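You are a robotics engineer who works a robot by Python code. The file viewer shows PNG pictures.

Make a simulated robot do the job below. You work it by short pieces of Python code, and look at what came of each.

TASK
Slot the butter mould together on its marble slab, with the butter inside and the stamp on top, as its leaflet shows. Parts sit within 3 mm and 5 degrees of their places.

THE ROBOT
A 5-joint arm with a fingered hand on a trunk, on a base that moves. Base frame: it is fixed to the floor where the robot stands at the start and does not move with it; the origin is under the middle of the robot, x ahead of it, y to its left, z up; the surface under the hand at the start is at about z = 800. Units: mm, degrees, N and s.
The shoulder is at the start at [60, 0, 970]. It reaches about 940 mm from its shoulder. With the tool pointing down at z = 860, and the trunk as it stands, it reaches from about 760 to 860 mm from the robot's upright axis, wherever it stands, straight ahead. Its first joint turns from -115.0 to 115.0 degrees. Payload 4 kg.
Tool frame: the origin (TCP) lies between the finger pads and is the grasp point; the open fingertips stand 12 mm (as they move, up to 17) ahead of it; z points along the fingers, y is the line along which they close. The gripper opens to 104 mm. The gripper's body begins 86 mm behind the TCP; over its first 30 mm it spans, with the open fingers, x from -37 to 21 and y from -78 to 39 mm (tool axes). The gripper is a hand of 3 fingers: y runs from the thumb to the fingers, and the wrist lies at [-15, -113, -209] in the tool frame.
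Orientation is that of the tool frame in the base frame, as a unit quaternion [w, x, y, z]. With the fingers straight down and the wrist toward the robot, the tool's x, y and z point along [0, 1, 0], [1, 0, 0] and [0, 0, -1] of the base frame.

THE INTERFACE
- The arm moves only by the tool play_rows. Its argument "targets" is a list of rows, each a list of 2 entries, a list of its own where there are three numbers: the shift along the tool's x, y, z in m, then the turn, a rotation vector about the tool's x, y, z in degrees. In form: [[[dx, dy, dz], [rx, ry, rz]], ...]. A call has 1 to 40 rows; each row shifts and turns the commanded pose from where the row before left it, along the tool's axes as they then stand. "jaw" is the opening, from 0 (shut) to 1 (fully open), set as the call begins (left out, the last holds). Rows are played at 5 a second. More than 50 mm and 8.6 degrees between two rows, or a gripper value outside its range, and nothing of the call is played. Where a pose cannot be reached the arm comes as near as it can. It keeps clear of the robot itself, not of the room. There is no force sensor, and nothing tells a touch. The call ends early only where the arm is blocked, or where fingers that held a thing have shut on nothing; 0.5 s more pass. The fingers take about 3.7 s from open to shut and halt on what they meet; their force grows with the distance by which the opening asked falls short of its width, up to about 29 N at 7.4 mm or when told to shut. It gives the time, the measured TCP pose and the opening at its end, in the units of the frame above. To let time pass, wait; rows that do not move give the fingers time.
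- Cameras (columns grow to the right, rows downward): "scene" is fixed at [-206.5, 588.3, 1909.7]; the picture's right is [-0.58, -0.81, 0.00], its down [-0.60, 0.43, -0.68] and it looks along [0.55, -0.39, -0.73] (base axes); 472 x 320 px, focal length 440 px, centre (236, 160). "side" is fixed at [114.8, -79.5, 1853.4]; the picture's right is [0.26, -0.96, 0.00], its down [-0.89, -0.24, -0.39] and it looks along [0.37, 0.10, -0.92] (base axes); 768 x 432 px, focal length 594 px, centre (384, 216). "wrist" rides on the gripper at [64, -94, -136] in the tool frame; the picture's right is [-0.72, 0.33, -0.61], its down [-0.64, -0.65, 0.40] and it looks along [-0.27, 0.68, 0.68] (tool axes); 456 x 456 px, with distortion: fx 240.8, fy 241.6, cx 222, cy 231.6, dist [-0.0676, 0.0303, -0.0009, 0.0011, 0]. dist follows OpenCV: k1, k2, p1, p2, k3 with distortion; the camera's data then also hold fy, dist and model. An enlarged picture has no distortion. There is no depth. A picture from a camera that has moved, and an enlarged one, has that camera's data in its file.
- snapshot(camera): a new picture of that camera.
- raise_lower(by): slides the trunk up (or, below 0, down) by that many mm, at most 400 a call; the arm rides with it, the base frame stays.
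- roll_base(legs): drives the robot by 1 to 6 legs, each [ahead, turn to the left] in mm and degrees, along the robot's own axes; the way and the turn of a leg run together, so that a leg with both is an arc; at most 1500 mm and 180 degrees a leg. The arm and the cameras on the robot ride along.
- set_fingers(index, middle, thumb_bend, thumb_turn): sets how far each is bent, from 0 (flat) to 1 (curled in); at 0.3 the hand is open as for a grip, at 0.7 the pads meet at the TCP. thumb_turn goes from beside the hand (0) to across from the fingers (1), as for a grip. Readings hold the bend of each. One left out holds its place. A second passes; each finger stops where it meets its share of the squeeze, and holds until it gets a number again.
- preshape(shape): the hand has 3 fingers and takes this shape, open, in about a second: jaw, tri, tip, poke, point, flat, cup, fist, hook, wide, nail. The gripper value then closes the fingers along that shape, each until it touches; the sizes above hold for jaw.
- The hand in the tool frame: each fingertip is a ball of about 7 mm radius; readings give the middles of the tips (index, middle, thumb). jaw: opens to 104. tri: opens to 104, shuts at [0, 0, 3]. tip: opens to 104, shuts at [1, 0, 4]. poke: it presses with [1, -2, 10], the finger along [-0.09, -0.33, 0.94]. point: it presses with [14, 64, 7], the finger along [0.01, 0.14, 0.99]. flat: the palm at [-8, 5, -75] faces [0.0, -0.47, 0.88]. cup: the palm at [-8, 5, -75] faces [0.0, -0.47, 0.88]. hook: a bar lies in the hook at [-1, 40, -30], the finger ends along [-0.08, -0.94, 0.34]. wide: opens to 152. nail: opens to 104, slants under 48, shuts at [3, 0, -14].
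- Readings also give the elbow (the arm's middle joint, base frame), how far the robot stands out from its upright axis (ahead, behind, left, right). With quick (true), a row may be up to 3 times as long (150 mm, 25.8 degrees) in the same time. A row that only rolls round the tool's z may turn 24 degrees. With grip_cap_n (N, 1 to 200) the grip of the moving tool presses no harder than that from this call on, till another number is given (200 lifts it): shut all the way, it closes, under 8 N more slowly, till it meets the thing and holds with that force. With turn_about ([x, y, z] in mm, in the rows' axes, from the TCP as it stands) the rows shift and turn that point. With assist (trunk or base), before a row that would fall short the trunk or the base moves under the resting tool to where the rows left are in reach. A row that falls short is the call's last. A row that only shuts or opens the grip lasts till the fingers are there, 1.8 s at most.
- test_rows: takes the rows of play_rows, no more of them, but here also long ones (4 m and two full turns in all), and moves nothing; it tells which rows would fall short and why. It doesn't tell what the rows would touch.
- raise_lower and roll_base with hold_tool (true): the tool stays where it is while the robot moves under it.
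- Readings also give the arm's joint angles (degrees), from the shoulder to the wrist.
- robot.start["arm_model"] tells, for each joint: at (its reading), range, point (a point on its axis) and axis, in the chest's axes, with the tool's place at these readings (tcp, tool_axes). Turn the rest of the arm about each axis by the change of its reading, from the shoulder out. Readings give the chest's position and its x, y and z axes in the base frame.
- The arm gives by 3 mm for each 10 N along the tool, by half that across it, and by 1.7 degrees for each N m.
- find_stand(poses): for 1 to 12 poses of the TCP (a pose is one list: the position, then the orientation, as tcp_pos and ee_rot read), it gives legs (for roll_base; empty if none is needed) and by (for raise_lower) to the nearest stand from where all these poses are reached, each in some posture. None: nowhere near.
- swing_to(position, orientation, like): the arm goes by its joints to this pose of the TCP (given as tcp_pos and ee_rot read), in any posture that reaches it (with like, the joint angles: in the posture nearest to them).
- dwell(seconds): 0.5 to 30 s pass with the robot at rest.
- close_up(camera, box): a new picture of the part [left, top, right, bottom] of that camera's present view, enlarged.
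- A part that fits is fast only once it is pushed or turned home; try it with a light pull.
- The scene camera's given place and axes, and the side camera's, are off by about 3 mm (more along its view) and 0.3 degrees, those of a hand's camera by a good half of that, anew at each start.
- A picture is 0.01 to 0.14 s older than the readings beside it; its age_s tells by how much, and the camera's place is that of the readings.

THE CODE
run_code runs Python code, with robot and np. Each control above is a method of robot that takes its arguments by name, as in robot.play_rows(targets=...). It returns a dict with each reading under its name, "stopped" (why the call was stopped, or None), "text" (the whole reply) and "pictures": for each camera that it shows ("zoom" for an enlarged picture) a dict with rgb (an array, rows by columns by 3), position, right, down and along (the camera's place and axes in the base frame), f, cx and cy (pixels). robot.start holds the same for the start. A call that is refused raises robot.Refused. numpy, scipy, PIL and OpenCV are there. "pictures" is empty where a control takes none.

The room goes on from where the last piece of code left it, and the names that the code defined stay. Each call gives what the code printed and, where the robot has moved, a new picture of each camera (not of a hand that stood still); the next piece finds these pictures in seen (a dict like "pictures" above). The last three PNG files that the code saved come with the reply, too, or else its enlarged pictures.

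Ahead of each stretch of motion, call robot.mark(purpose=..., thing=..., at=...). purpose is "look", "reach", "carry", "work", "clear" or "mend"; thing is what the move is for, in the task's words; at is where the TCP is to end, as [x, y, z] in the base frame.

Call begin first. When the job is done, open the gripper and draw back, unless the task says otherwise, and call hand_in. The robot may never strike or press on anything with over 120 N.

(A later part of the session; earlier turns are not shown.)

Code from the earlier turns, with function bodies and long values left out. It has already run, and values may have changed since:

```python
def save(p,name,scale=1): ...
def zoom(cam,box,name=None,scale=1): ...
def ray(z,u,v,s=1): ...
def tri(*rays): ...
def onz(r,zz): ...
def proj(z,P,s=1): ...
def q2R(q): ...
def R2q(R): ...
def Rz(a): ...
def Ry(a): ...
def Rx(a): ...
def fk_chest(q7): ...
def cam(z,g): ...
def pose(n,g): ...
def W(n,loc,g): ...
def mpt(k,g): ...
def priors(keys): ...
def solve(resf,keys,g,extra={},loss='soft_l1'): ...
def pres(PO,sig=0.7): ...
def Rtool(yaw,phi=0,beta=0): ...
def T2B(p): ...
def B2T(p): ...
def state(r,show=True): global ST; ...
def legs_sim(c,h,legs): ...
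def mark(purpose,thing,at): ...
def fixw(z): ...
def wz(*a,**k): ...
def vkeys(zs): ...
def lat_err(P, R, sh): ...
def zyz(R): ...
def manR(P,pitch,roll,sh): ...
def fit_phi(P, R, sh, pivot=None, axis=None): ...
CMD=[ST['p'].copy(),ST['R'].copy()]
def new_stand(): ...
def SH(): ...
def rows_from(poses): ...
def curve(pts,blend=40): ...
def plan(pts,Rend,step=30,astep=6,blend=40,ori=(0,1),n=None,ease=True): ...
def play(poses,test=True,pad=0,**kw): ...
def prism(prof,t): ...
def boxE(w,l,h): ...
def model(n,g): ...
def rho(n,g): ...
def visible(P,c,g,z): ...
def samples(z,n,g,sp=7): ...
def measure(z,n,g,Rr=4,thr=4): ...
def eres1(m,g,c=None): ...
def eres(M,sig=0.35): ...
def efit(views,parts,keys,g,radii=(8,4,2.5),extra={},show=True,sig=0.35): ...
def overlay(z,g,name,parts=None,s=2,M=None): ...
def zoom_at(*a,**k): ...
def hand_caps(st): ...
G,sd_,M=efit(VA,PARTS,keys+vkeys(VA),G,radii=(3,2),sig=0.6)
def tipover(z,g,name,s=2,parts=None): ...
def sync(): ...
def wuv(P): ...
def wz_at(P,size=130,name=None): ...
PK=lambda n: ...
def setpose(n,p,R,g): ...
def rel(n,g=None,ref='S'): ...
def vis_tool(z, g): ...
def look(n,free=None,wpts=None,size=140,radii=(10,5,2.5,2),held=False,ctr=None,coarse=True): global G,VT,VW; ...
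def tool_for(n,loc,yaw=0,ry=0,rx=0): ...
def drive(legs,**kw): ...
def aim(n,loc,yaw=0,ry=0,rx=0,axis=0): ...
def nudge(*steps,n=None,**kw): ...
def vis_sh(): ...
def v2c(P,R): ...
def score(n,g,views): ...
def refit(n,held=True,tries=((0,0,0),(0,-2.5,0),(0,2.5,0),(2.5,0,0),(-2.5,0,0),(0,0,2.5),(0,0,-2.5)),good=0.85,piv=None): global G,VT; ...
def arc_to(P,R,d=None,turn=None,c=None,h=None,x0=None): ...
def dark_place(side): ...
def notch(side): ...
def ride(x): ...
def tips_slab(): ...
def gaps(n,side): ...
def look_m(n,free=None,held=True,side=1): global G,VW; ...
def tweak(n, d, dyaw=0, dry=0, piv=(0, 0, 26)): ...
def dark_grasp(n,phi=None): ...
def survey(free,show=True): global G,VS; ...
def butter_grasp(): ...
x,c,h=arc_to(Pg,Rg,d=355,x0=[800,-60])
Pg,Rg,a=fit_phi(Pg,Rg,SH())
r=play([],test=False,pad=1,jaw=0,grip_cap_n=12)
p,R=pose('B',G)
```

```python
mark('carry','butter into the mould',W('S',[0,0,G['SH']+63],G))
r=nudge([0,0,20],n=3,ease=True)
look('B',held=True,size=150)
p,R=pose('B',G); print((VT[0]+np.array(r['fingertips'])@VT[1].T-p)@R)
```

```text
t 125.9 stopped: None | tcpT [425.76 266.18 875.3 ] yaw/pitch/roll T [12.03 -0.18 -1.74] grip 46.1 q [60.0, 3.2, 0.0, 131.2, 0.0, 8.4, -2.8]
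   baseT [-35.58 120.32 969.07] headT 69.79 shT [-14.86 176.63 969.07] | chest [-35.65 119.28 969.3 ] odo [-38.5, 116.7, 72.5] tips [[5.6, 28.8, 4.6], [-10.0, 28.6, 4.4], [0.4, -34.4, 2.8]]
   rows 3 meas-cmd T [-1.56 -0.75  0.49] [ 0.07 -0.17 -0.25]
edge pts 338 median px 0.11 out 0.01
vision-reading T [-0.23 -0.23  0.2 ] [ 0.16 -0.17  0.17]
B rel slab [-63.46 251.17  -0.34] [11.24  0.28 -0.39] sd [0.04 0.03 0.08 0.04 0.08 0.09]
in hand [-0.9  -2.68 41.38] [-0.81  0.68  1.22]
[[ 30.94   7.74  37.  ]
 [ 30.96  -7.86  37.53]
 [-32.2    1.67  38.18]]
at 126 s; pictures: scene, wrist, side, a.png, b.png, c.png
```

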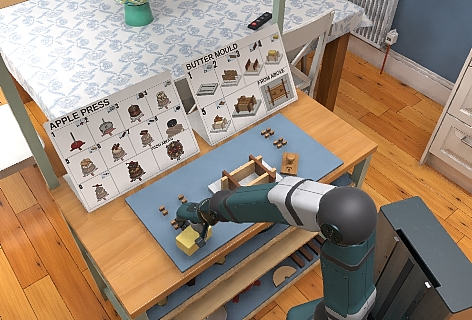

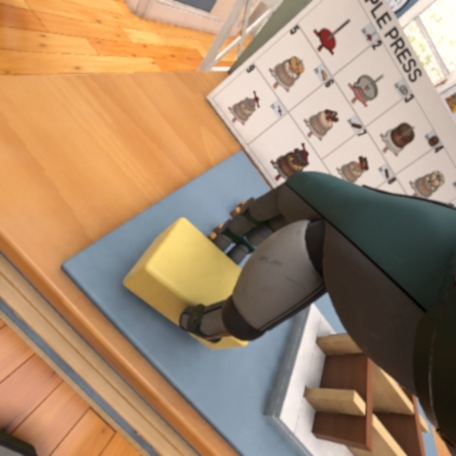

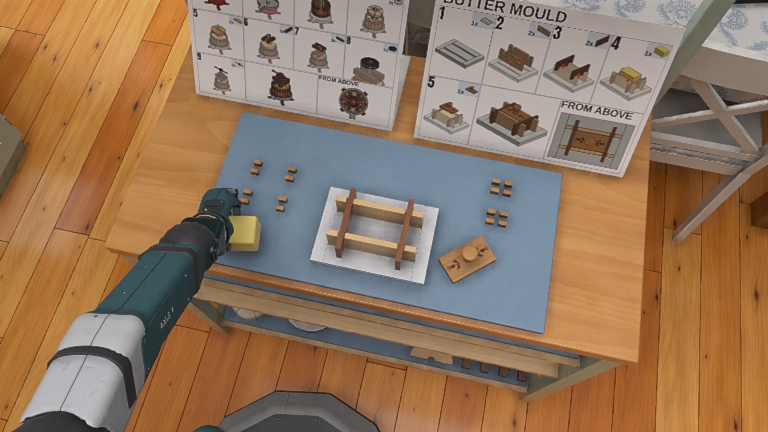

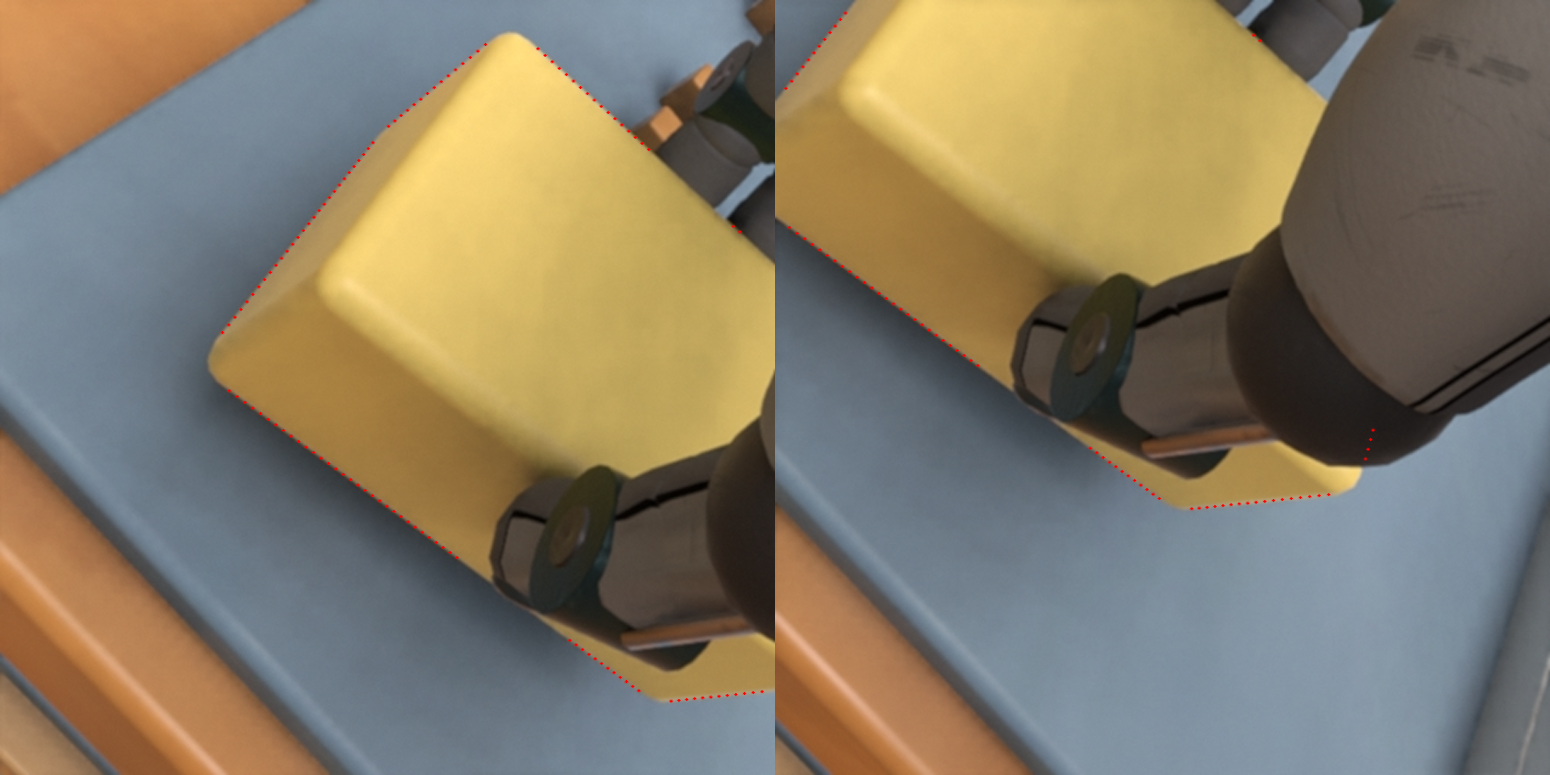

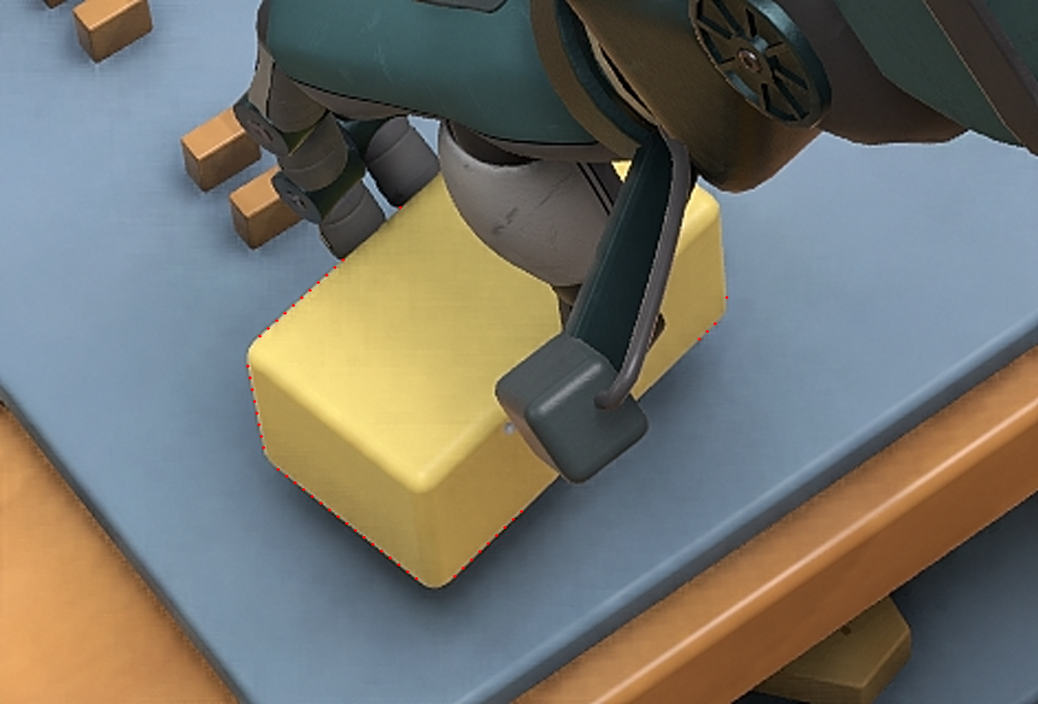

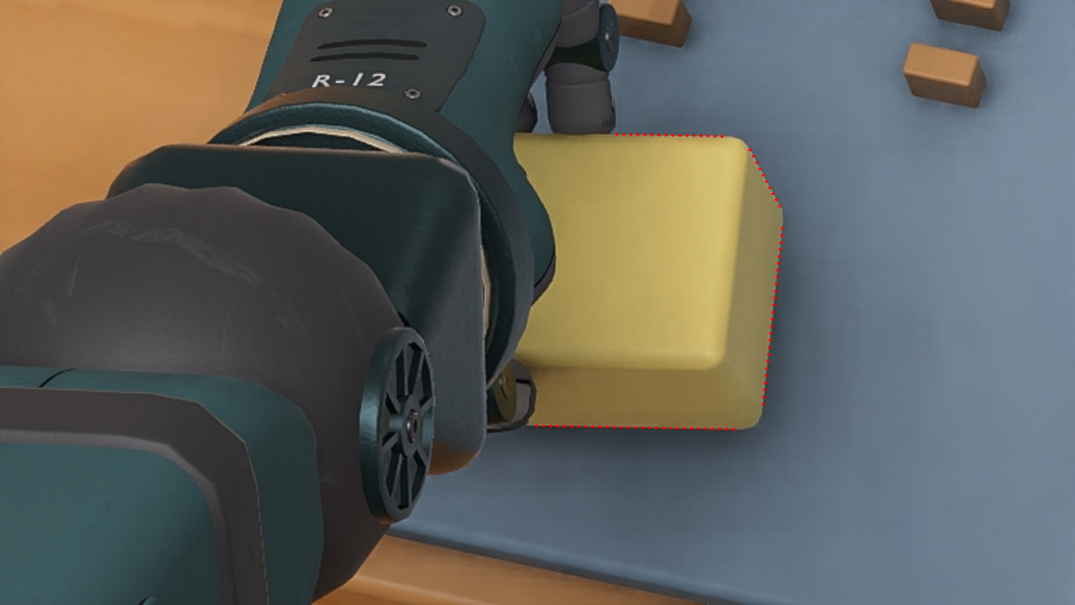

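```python
P,R,pp,Rp=tool_for('B',[-0.5,0,52+20])
x,c,h=arc_to(P,R,turn=12,x0=[-180,12])
def pre_ride(P,R,c,h):
    c0=SH()-Rz(ST['h'])@[60,0,0]; Q=Rz(ST['h']-h); return c0+Q@(P-[*c,c0[2]]),Q@R
Pn,Rn=pre_ride(P,R,c,h); print(B2T(Pn))
r=play(plan([CMD[0]+T2B([15,-20,70]),Pn],Rn,step=22,astep=4,blend=35))
look('B',held=True,size=150)
P,R,pp,Rp=tool_for('B',[-0.5,0,52+20])
x,c,h=arc_to(P,R,turn=12,x0=[-180,12]); ride(x)
```

```text
leg [-178.37   12.  ] baseT [-79.25 -52.51] headT 81.8 j1 82.4 d 444 clearance 114 umin -79 e -0.0
[534.49  67.15 947.87]
t 129.8 stopped: None | tcpT [532.46  67.67 948.3 ] yaw/pitch/roll T [-11.03  -0.9   -1.24] grip 45.9 q [82.5, 13.0, 0.0, 105.5, 0.0, 23.5, -2.1]
   baseT [-36.52 120.9  969.81] headT 69.79 shT [-15.79 177.21 969.81] | chest [-35.75 119.18 969.4 ] odo [-38.5, 116.7, 72.5] tips [[5.6, 28.8, 4.6], [-10.0, 28.6, 4.4], [-2.4, -34.2, 3.2]]
   rows 17 meas-cmd T [-2.03  0.52  0.43] [-0.05 -0.23  0.01]
edge pts 1438 median px 0.16 out 0.01
vision-reading T [ 0.71 -0.75 -0.89] [-0.03 -0.22  0.1 ]
B rel slab [43.17 52.42 71.7 ] [-9.87 -0.54  0.43] sd [0.03 0.02 0.05 0.03 0.07 0.09]
in hand [-1.55 -2.83 41.22] [1.21 0.56 1.67]
leg [-151.53   12.  ] baseT [-72.84 -26.4 ] headT 81.8 j1 85.0 d 439 clearance 114 umin -73 e -0.0
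[532.46  67.67 948.3 ] [524.31  62.89 948.3 ] [516.38  57.78 948.3 ] [508.67  52.34 948.3 ] [501.19  46.58 948.3 ] [493.96  40.51 948.3 ]
at 130 s; pictures: scene, wrist, side, a.png, b.png, c.png
```

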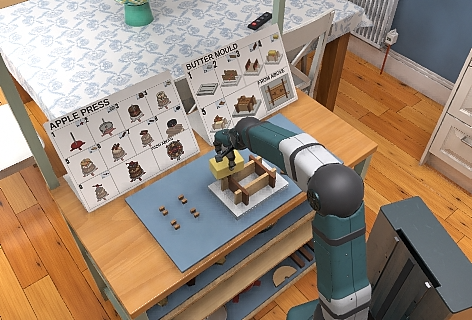

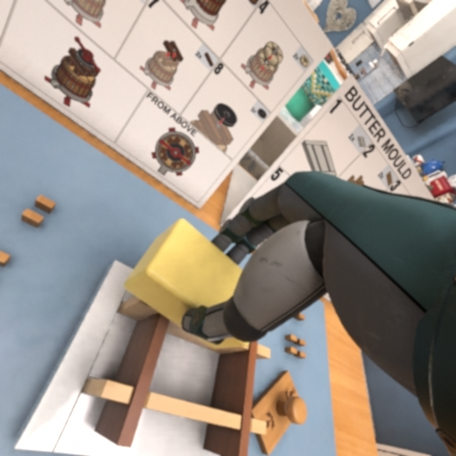

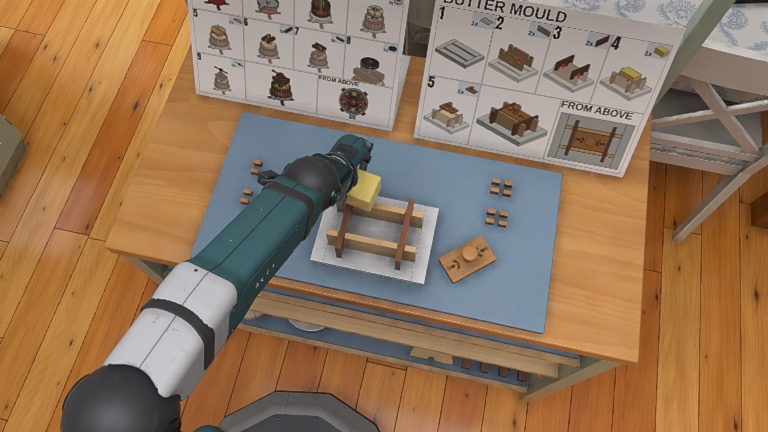

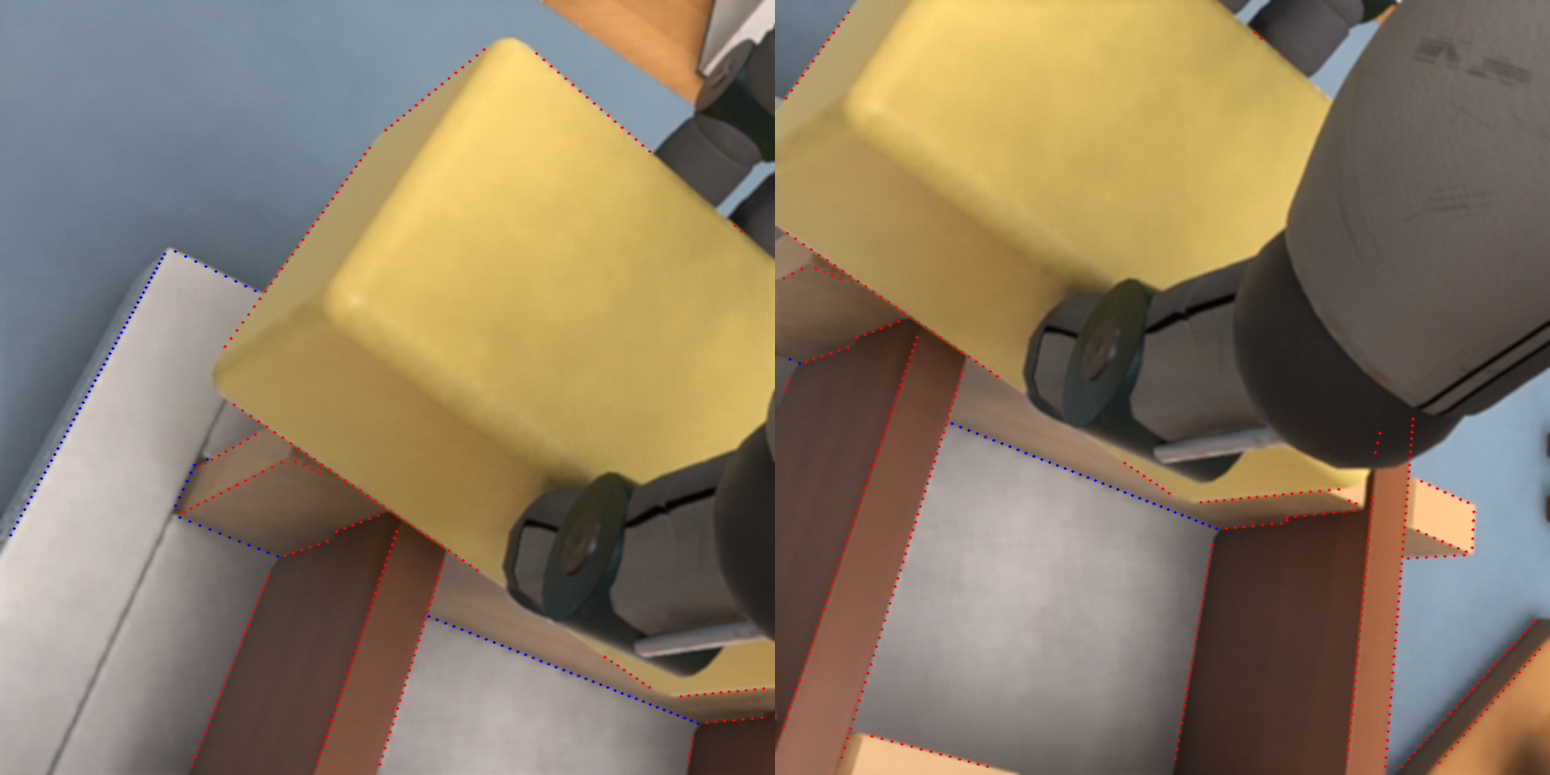

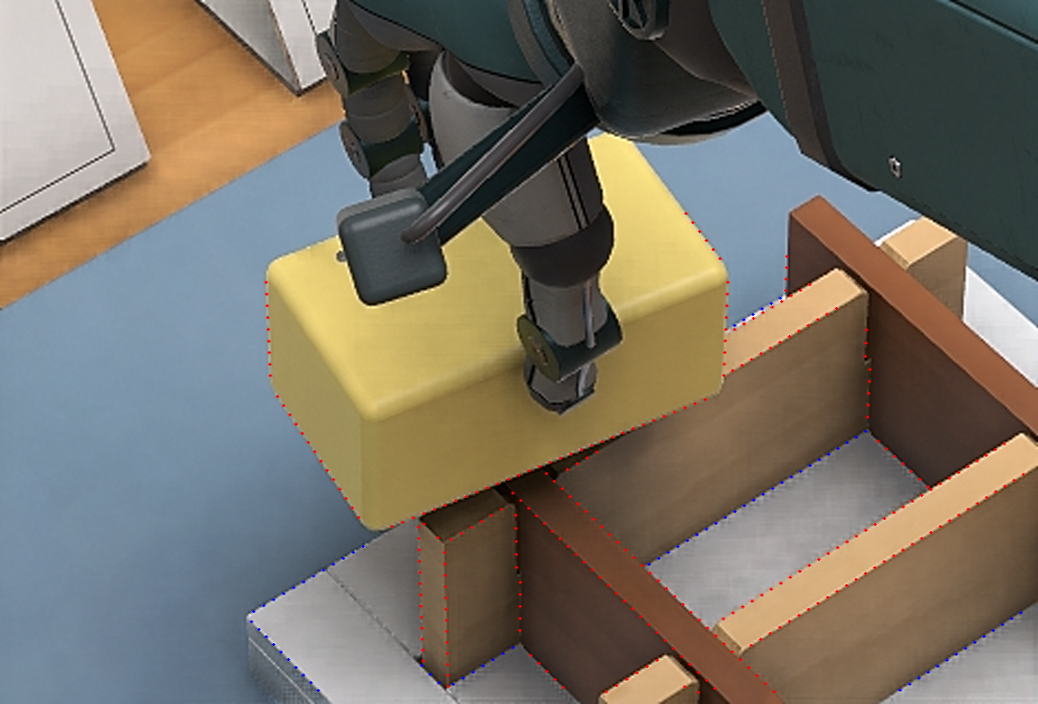

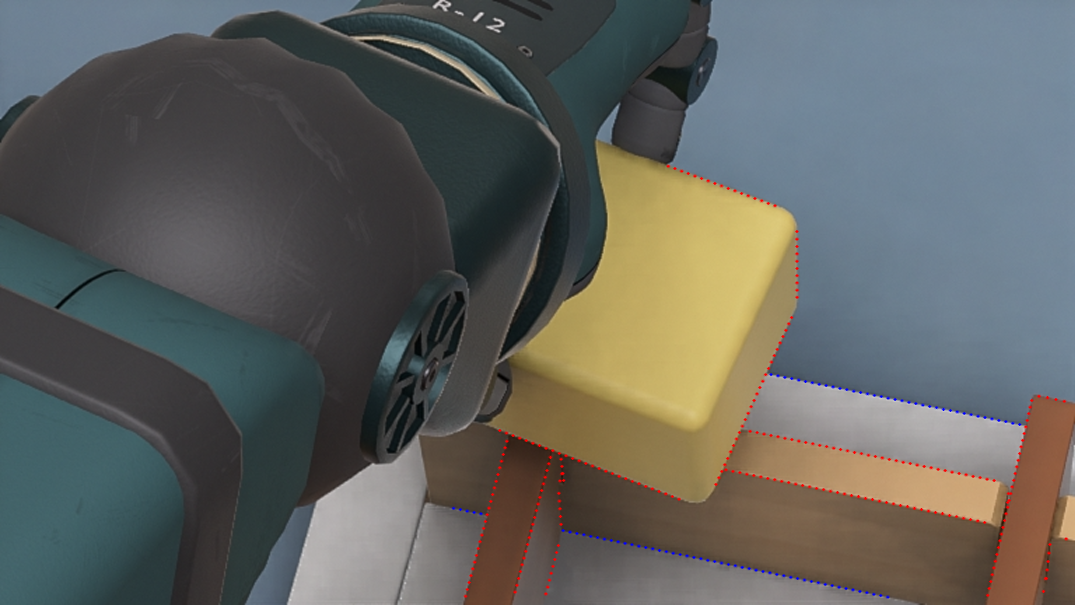

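```python
r=drive([[-158,11]])
look('B',held=True,size=150)
P,R=aim('B',[-0.5,0,56])
```

```text
t 131.4 stopped: None | tcpT [493.77  27.9  947.7 ] yaw/pitch/roll T [ 0.08 -1.02 -1.24] grip 45.9 q [82.5, 13.0, 0.0, 105.5, 0.0, 23.5, -2.1]
   baseT [-74.79 -29.55 969.21] headT 80.90 shT [-65.31  29.69 969.21] | chest [-75.59 -31.08 969.8 ] odo [-75.3, -39.3, 83.7] tips [[5.6, 28.8, 4.6], [-10.0, 28.6, 4.4], [0.4, -33.6, 3.0]]
   landed off T [1.67 2.15 0.  ] head 0.11
edge pts 1702 median px 0.17 out 0.04
vision-reading T [-0.05 -1.48 -0.3 ] [ 0.03 -0.13  0.14]
B rel slab [ 4.27 12.31 71.42] [-0.03 -0.49  0.52] sd [0.03 0.02 0.05 0.04 0.08 0.09]
in hand [-0.81 -2.66 41.48] [-0.1   0.66  1.73]
   forced turn about part axis 0 -0.36
at 131 s; pictures: scene, wrist, side, a.png, b.png, c.png
```

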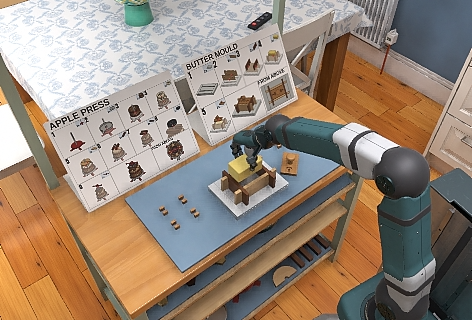

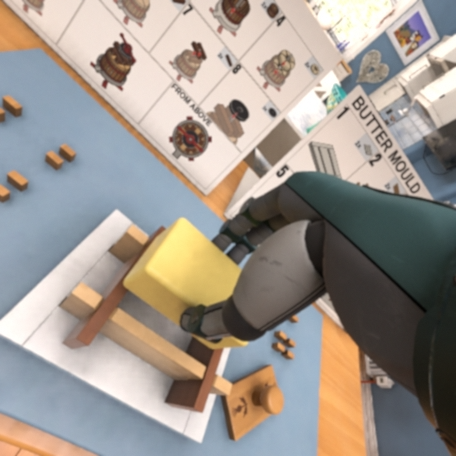

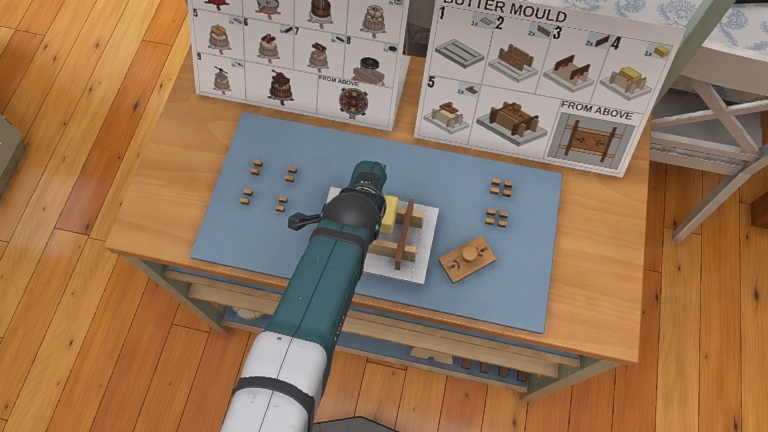

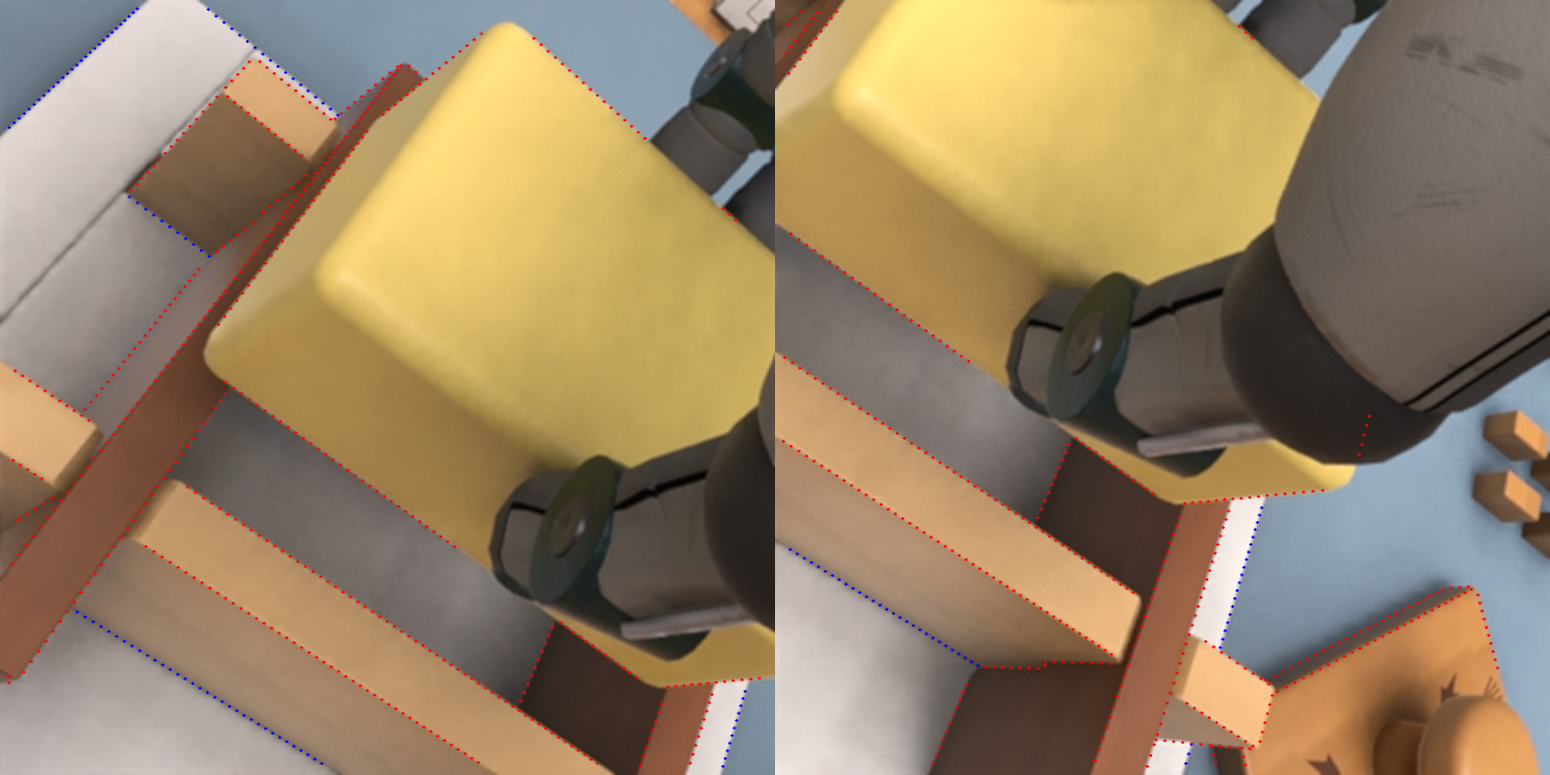

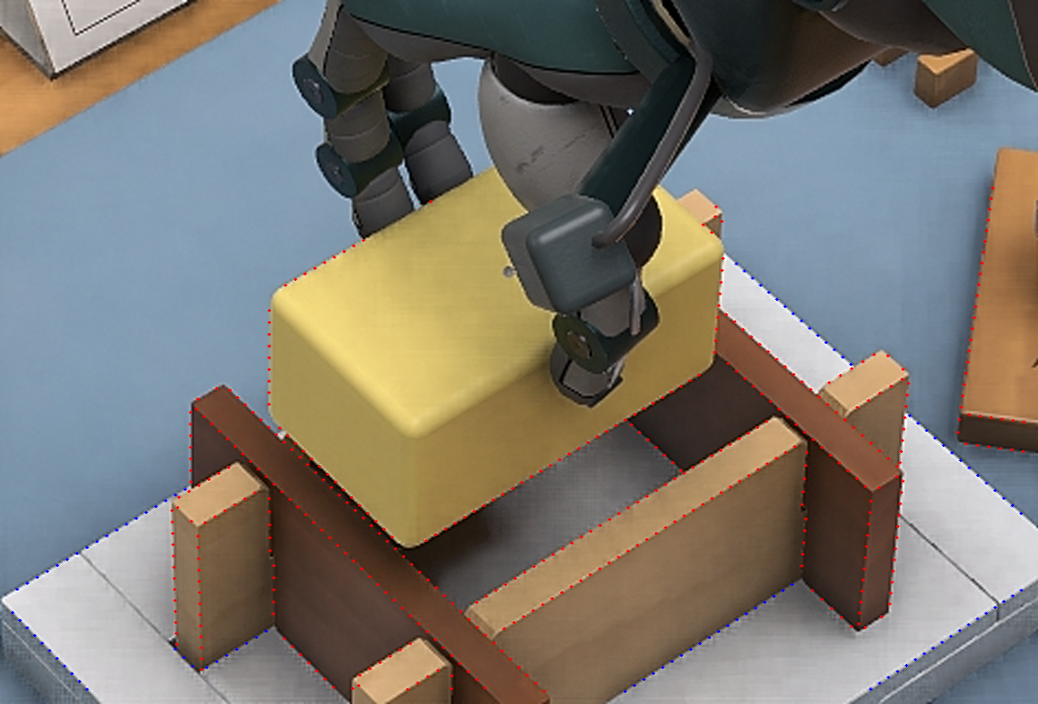

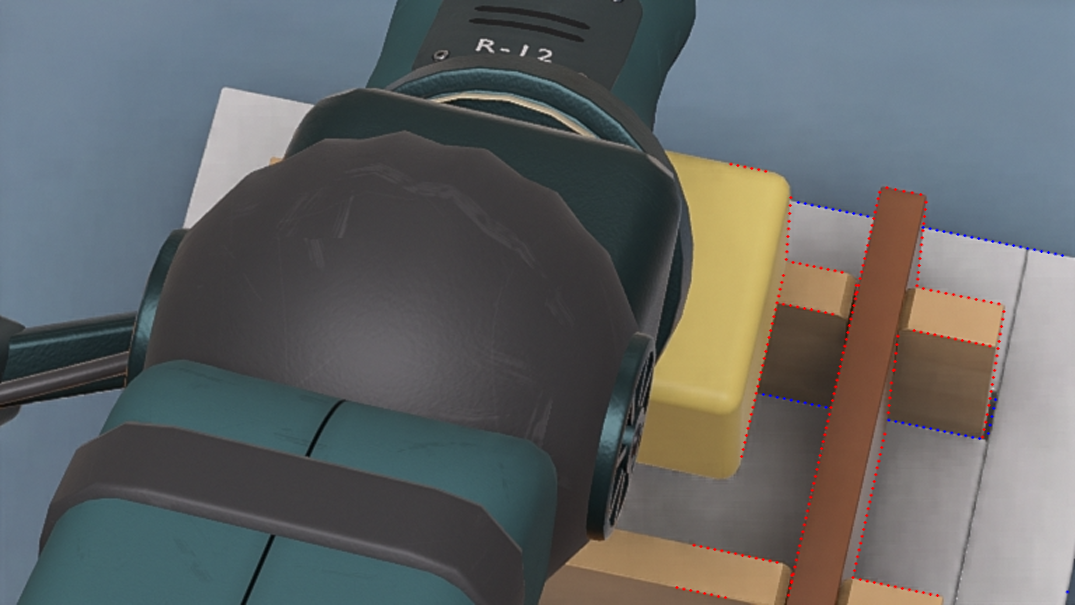

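```python
P,R=aim('B',[-0.55,0.2,55])
r=play(plan([P+[0,0,7],P],R,step=6,blend=6))
look('B',held=True,size=150)
```

```text
forced turn about part axis 0 -0.34
t 133.3 stopped: None | tcpT [489.76  15.99 933.  ] yaw/pitch/roll T [-0.08 -0.6  -1.96] grip 45.9 q [83.6, 13.6, 0.0, 107.2, 0.0, 21.5, -3.2]
   baseT [-74.93 -30.78 969.58] headT 80.96 shT [-65.51  28.47 969.58] | chest [-75.57 -30.68 969.8 ] odo [-75.2, -39.1, 83.8] tips [[5.6, 28.8, 4.6], [-10.0, 28.6, 4.4], [0.4, -33.6, 3.0]]
   rows 5 meas-cmd T [ 0.42 -0.42  1.77] [ 0.14 -0.07 -0.2 ]
edge pts 1839 median px 0.18 out 0.03
vision-reading T [ 0.38  0.3  -0.72] [ 0.04 -0.27  0.15]
B rel slab [ 0.43  1.76 56.35] [-0.25 -0.2  -0.11] sd [0.03 0.02 0.06 0.04 0.08 0.1 ]
in hand [-0.73 -2.69 41.46] [-0.16  0.67  1.81]
at 133 s; pictures: scene, wrist, side, a.png, b.png, c.png
```

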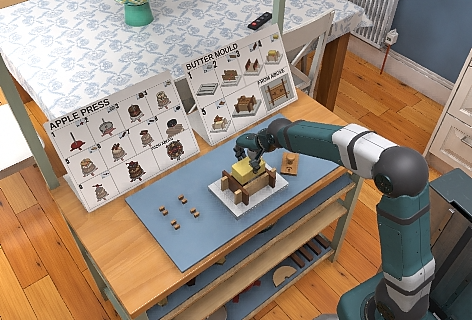

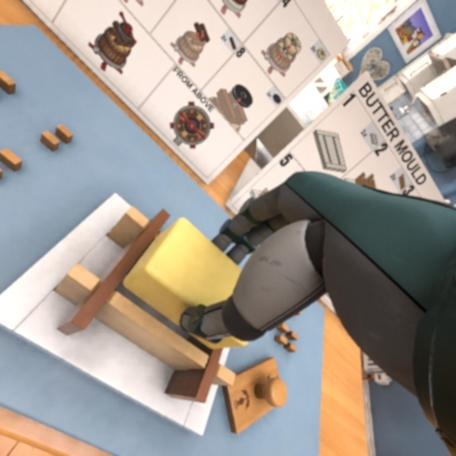

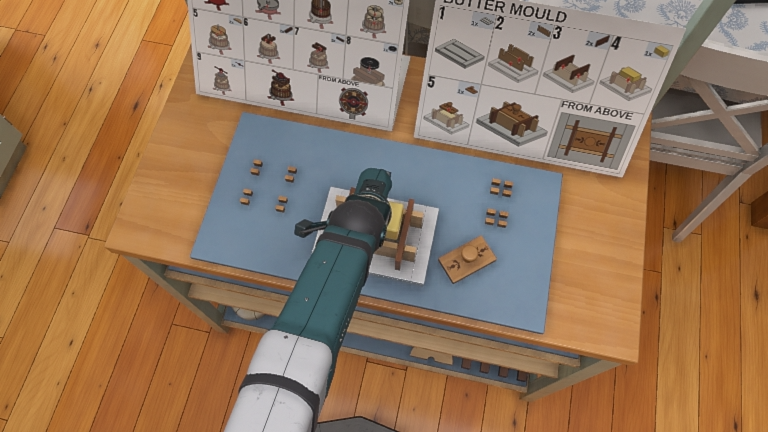

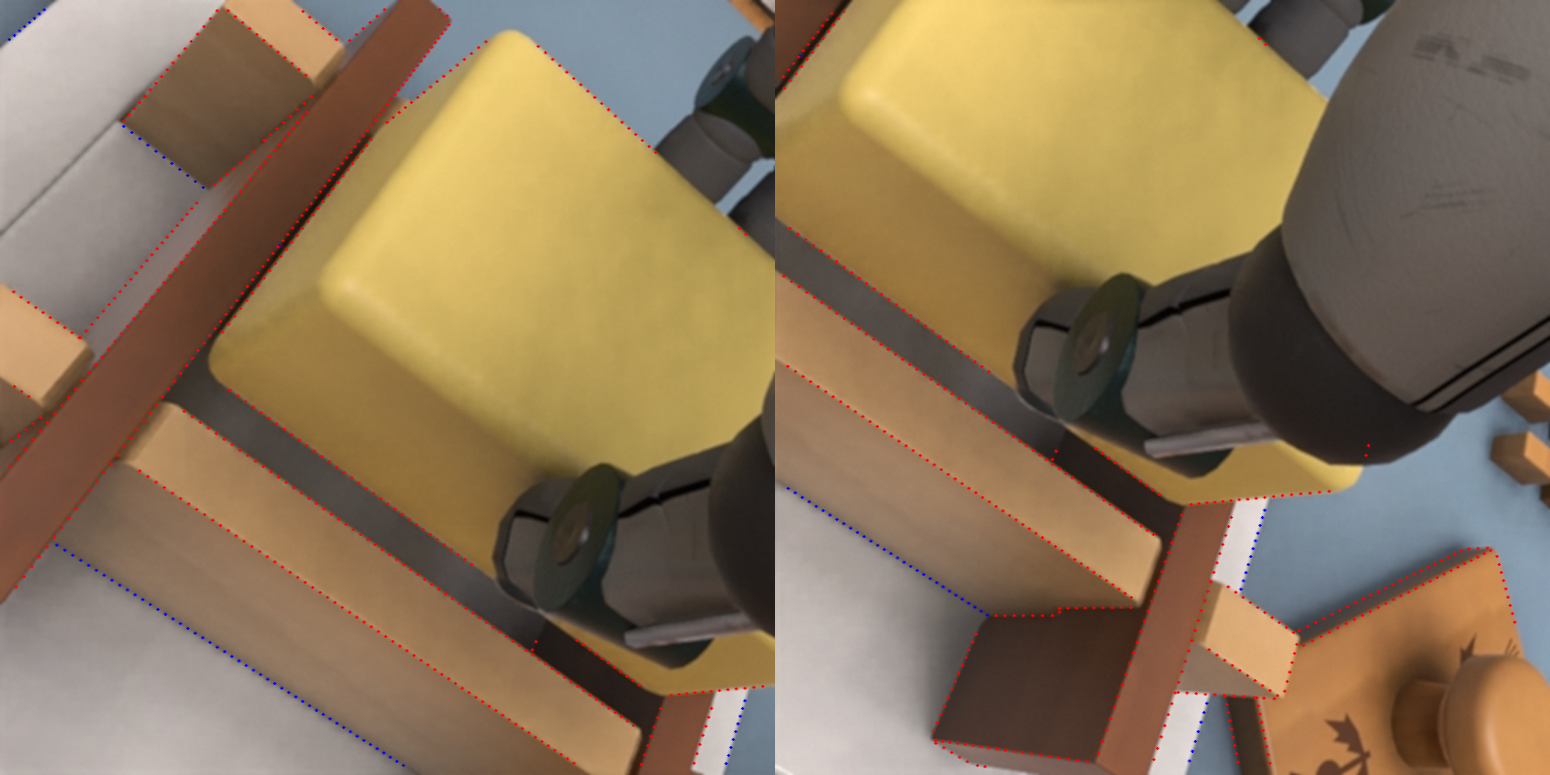

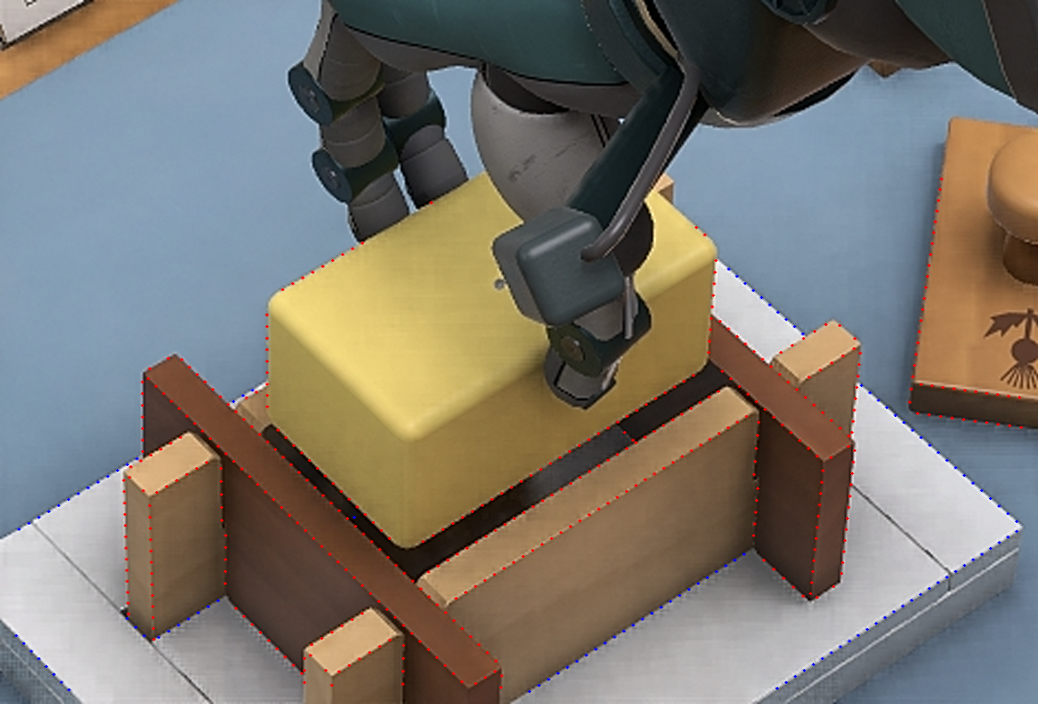

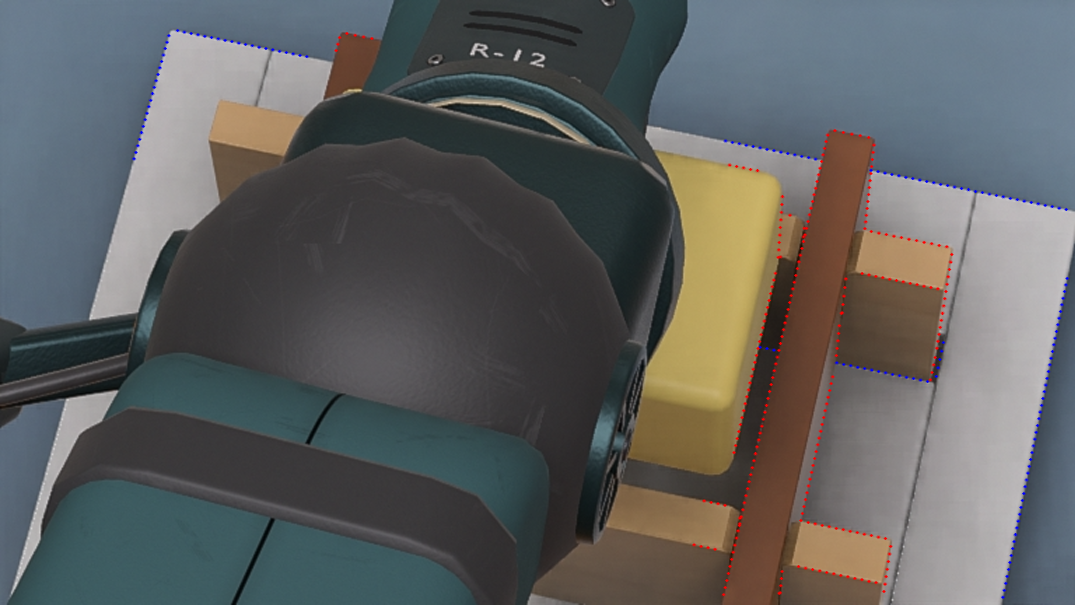

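```python
import inspect
print(rel('B'))
```

```text
(array([ 0.43,  1.76, 56.35]), array([-0.25, -0.2 , -0.11]))
at 133 s; pictures: none, as the robot has not moved
```

```python
print(tips_slab())
for z in (40,24):
    P,R=aim('B',[-0.55,0,z]); print(B2T(P-CMD[0]))
print({k:round(float(v),2) for k,v in G.items() if k[0] in 'TBKS'})
```

```text
[[ 31.36   9.29  93.45]
 [ 31.13  -6.3   94.17]
 [-31.06   4.21  94.27]]
   forced turn about part axis 0 -0.40
[ -0.84  -1.55 -16.36]
   forced turn about part axis 0 -0.40
[ -0.84  -1.55 -32.36]
{'SL': 209.86, 'SW': 149.95, 'SH': 21.42, 'TL': 93.74, 'TW': 53.49, 'TH': 11.55, 'KH': 43.81, 'Sx': 486.39, 'Sy': 37.31, 'Sa': 3.06, 'Sz': 0.0, 'Srx': 0.0, 'Sry': 0.0, 'Tx': 488.15, 'Ty': -137.06, 'Ta': 44.36, 'Tz': 0.0, 'Trx': 0.0, 'Try': 0.0, 'Bx': 486.73, 'By': 39.09, 'Ba': 2.81, 'Bz': 77.76, 'Brx': -0.11, 'Bry': -0.2, 'BL': 92.88, 'BW': 52.91, 'BH': 43.74}
at 133 s; pictures: none, as the robot has not moved
```

View /tmp

```text
4.0K	/tmp
```

```python
P,R=aim('B',[-0.55,0,40])
mark('carry','butter',P-[0,0,16])
r=play(plan([P+[0,0,14.5],P],R,step=6,blend=1,ease=False,ori=(0,0.25),n=5))
look('B',held=True,size=150); print(tips_slab())
```

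```text
forced turn about part axis 0 -0.40
t 134.6 stopped: None | tcpT [489.11  13.12 915.6 ] yaw/pitch/roll T [ 0.32 -0.33 -2.52] grip 45.9 q [83.9, 14.9, 0.0, 108.5, 0.0, 19.3, -4.1]
   baseT [-74.02 -30.08 970.35] headT 80.94 shT [-64.58  29.18 970.35] | chest [-75.36 -30.59 969.8 ] odo [-75.2, -39.1, 83.8] tips [[5.6, 28.8, 4.6], [-10.0, 28.6, 4.4], [0.4, -33.6, 3.0]]
   rows 5 meas-cmd T [ 0.61 -1.74  0.73] [-0.13 -0.01 -0.05]
edge pts 1771 median px 0.18 out 0.03
vision-reading T [-0.14  0.23 -0.6 ] [ 0.09 -0.2   0.18]
B rel slab [-1.04 -1.54 39.27] [ 0.2   0.01 -0.57] sd [0.07 0.02 0.06 0.06 0.09 0.15]
in hand [-0.72 -2.75 41.29] [-0.14  0.55  1.86]
[[ 30.12   6.53  75.95]
 [ 30.01  -9.05  76.81]
 [-32.26   1.    77.18]]
at 135 s; pictures: scene, wrist, side, a.png, b.png, c.png
```

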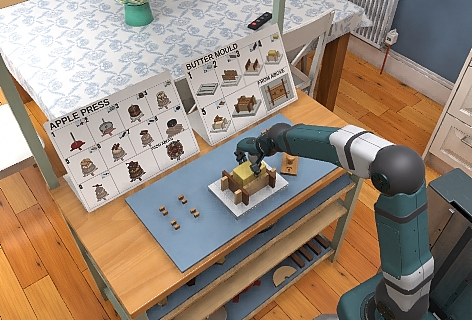

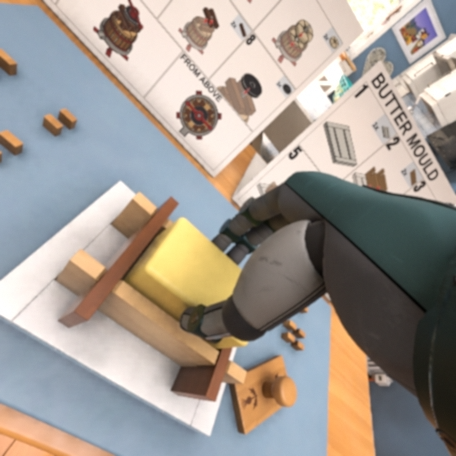

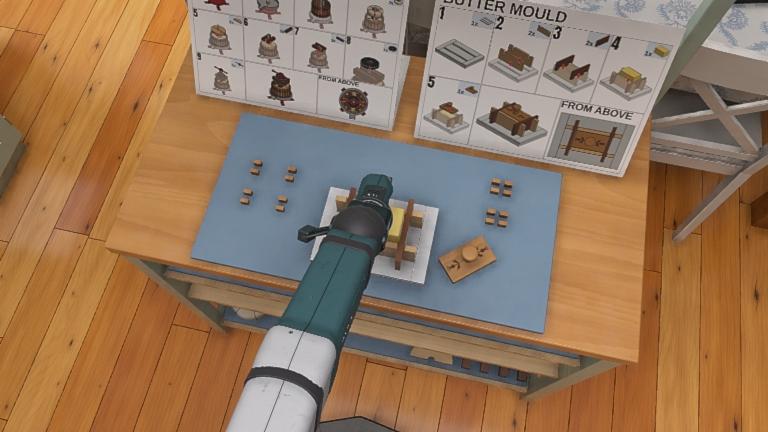

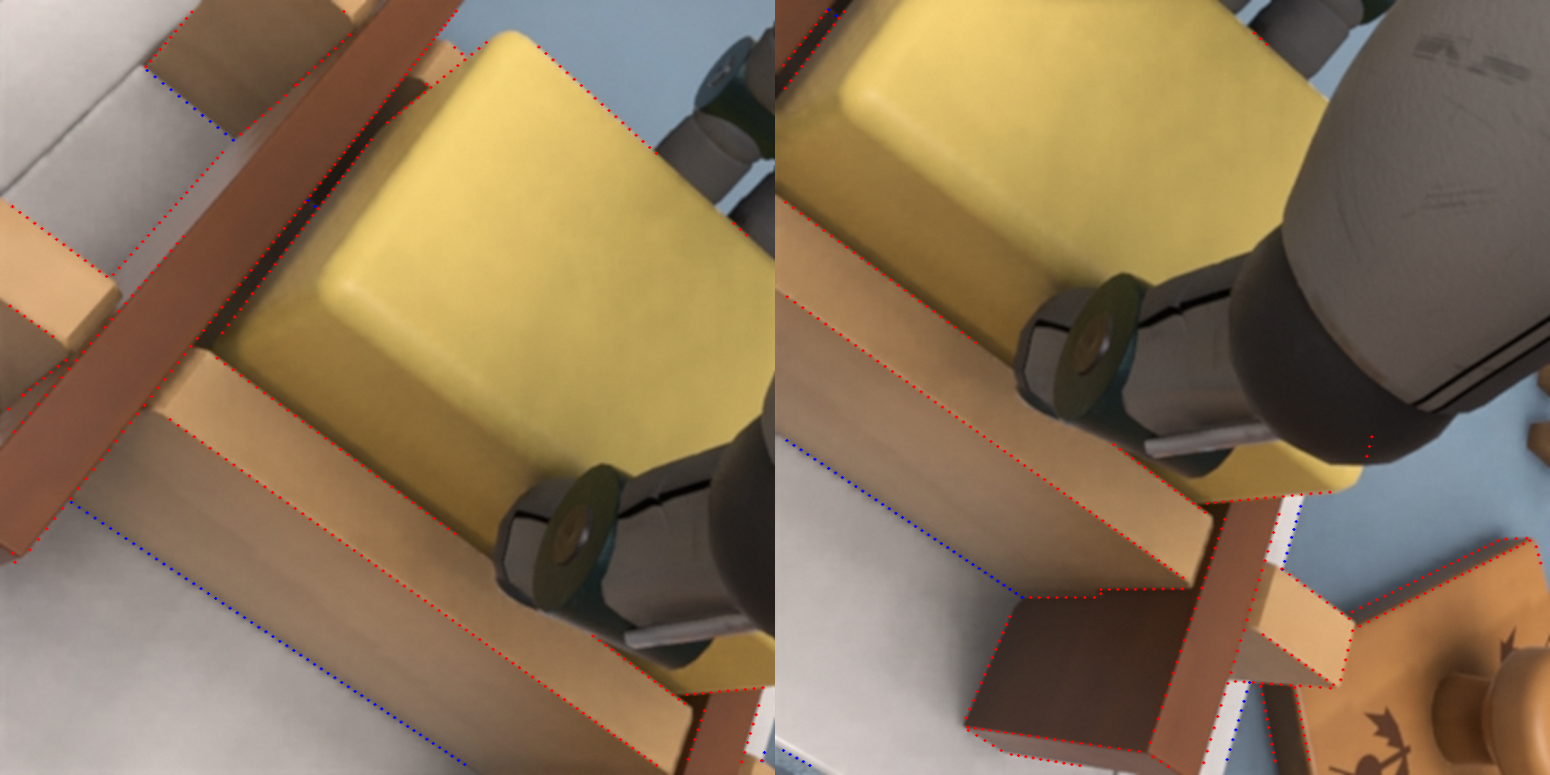

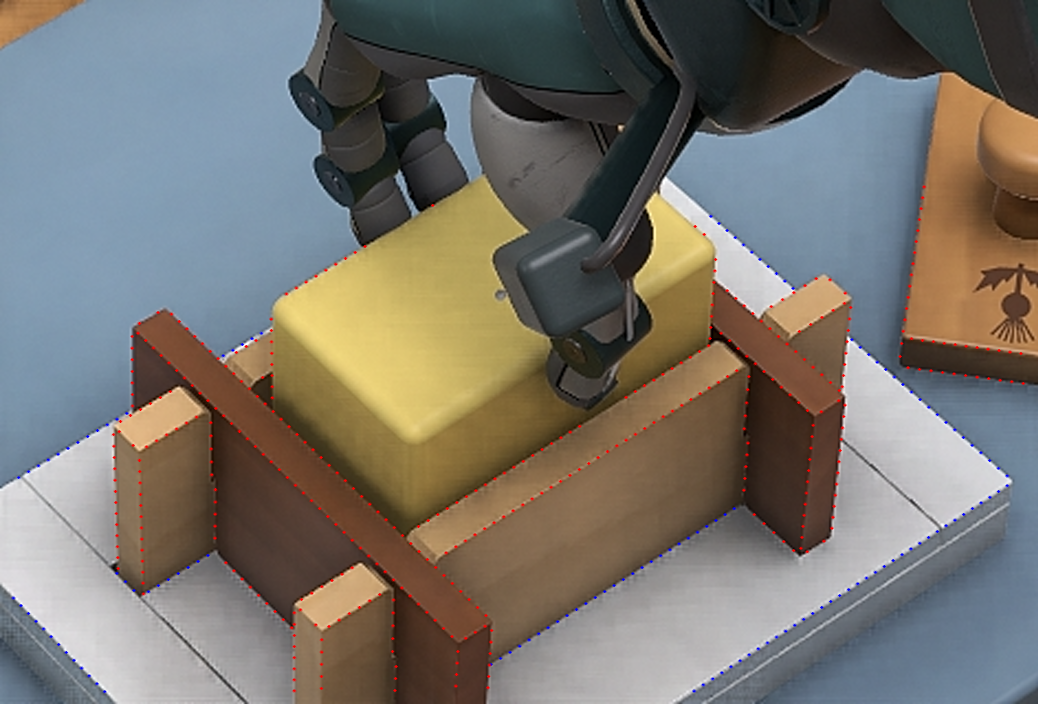

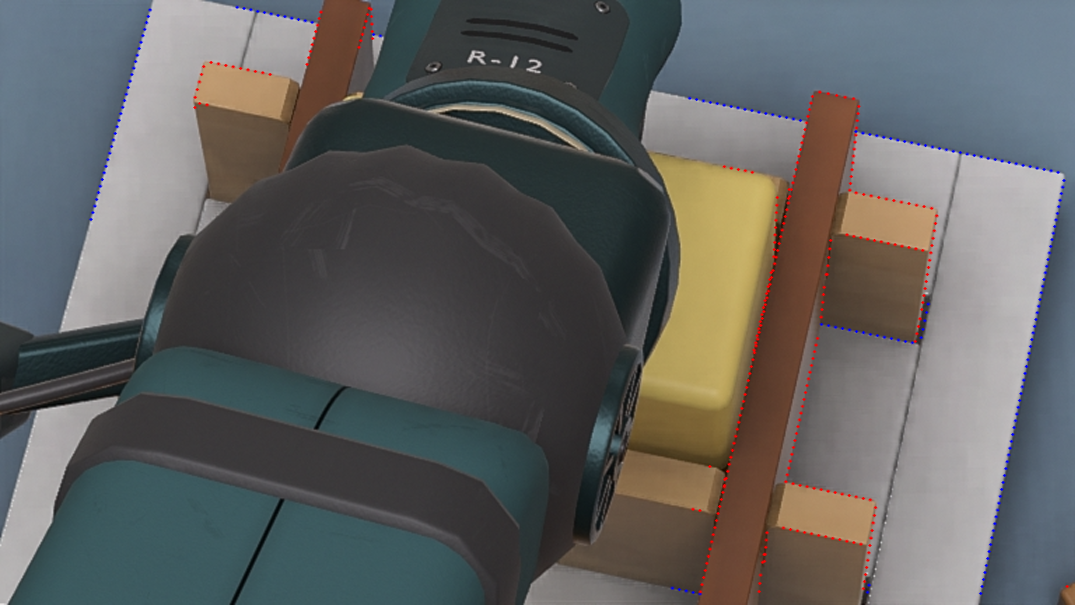

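```python
P,R=aim('B',[-0.7,-0.7,24.0])
mark('carry','butter',P)
r=play(plan([P],R,step=6,blend=1,ease=True,n=4))
look('B',held=True,size=150); print(tips_slab())
```

```text
forced turn about part axis 0 -0.38
t 135.8 stopped: None | tcpT [488.81  15.03 900.5 ] yaw/pitch/roll T [ 0.48 -0.33 -2.36] grip 45.9 q [83.8, 16.0, 0.0, 109.6, 0.0, 17.0, -4.0]
   baseT [-74.18 -30.59 969.5 ] headT 81.09 shT [-64.89  28.69 969.5 ] | chest [-75.46 -30.58 969.8 ] odo [-75.2, -39.1, 83.8] tips [[5.6, 28.8, 4.6], [-10.0, 28.6, 4.4], [0.4, -33.6, 3.0]]
   rows 4 meas-cmd T [-0.03 -0.52  0.89] [-0.16 -0.    0.31]
edge pts 1830 median px 0.19 out 0.04
vision-reading T [-0.3  -0.73 -0.48] [ 0.03 -0.18  0.08]
B rel slab [-1.44 -0.54 24.45] [ 0.32 -0.44 -0.6 ] sd [0.18 0.03 0.09 0.08 0.1  0.33]
in hand [-0.75 -2.68 41.13] [-0.1   0.08  1.73]
[[ 29.65   7.52  60.97]
 [ 29.55  -8.06  61.81]
 [-32.73   1.93  62.22]]
at 136 s; pictures: scene, wrist, side, a.png, b.png, c.png
```

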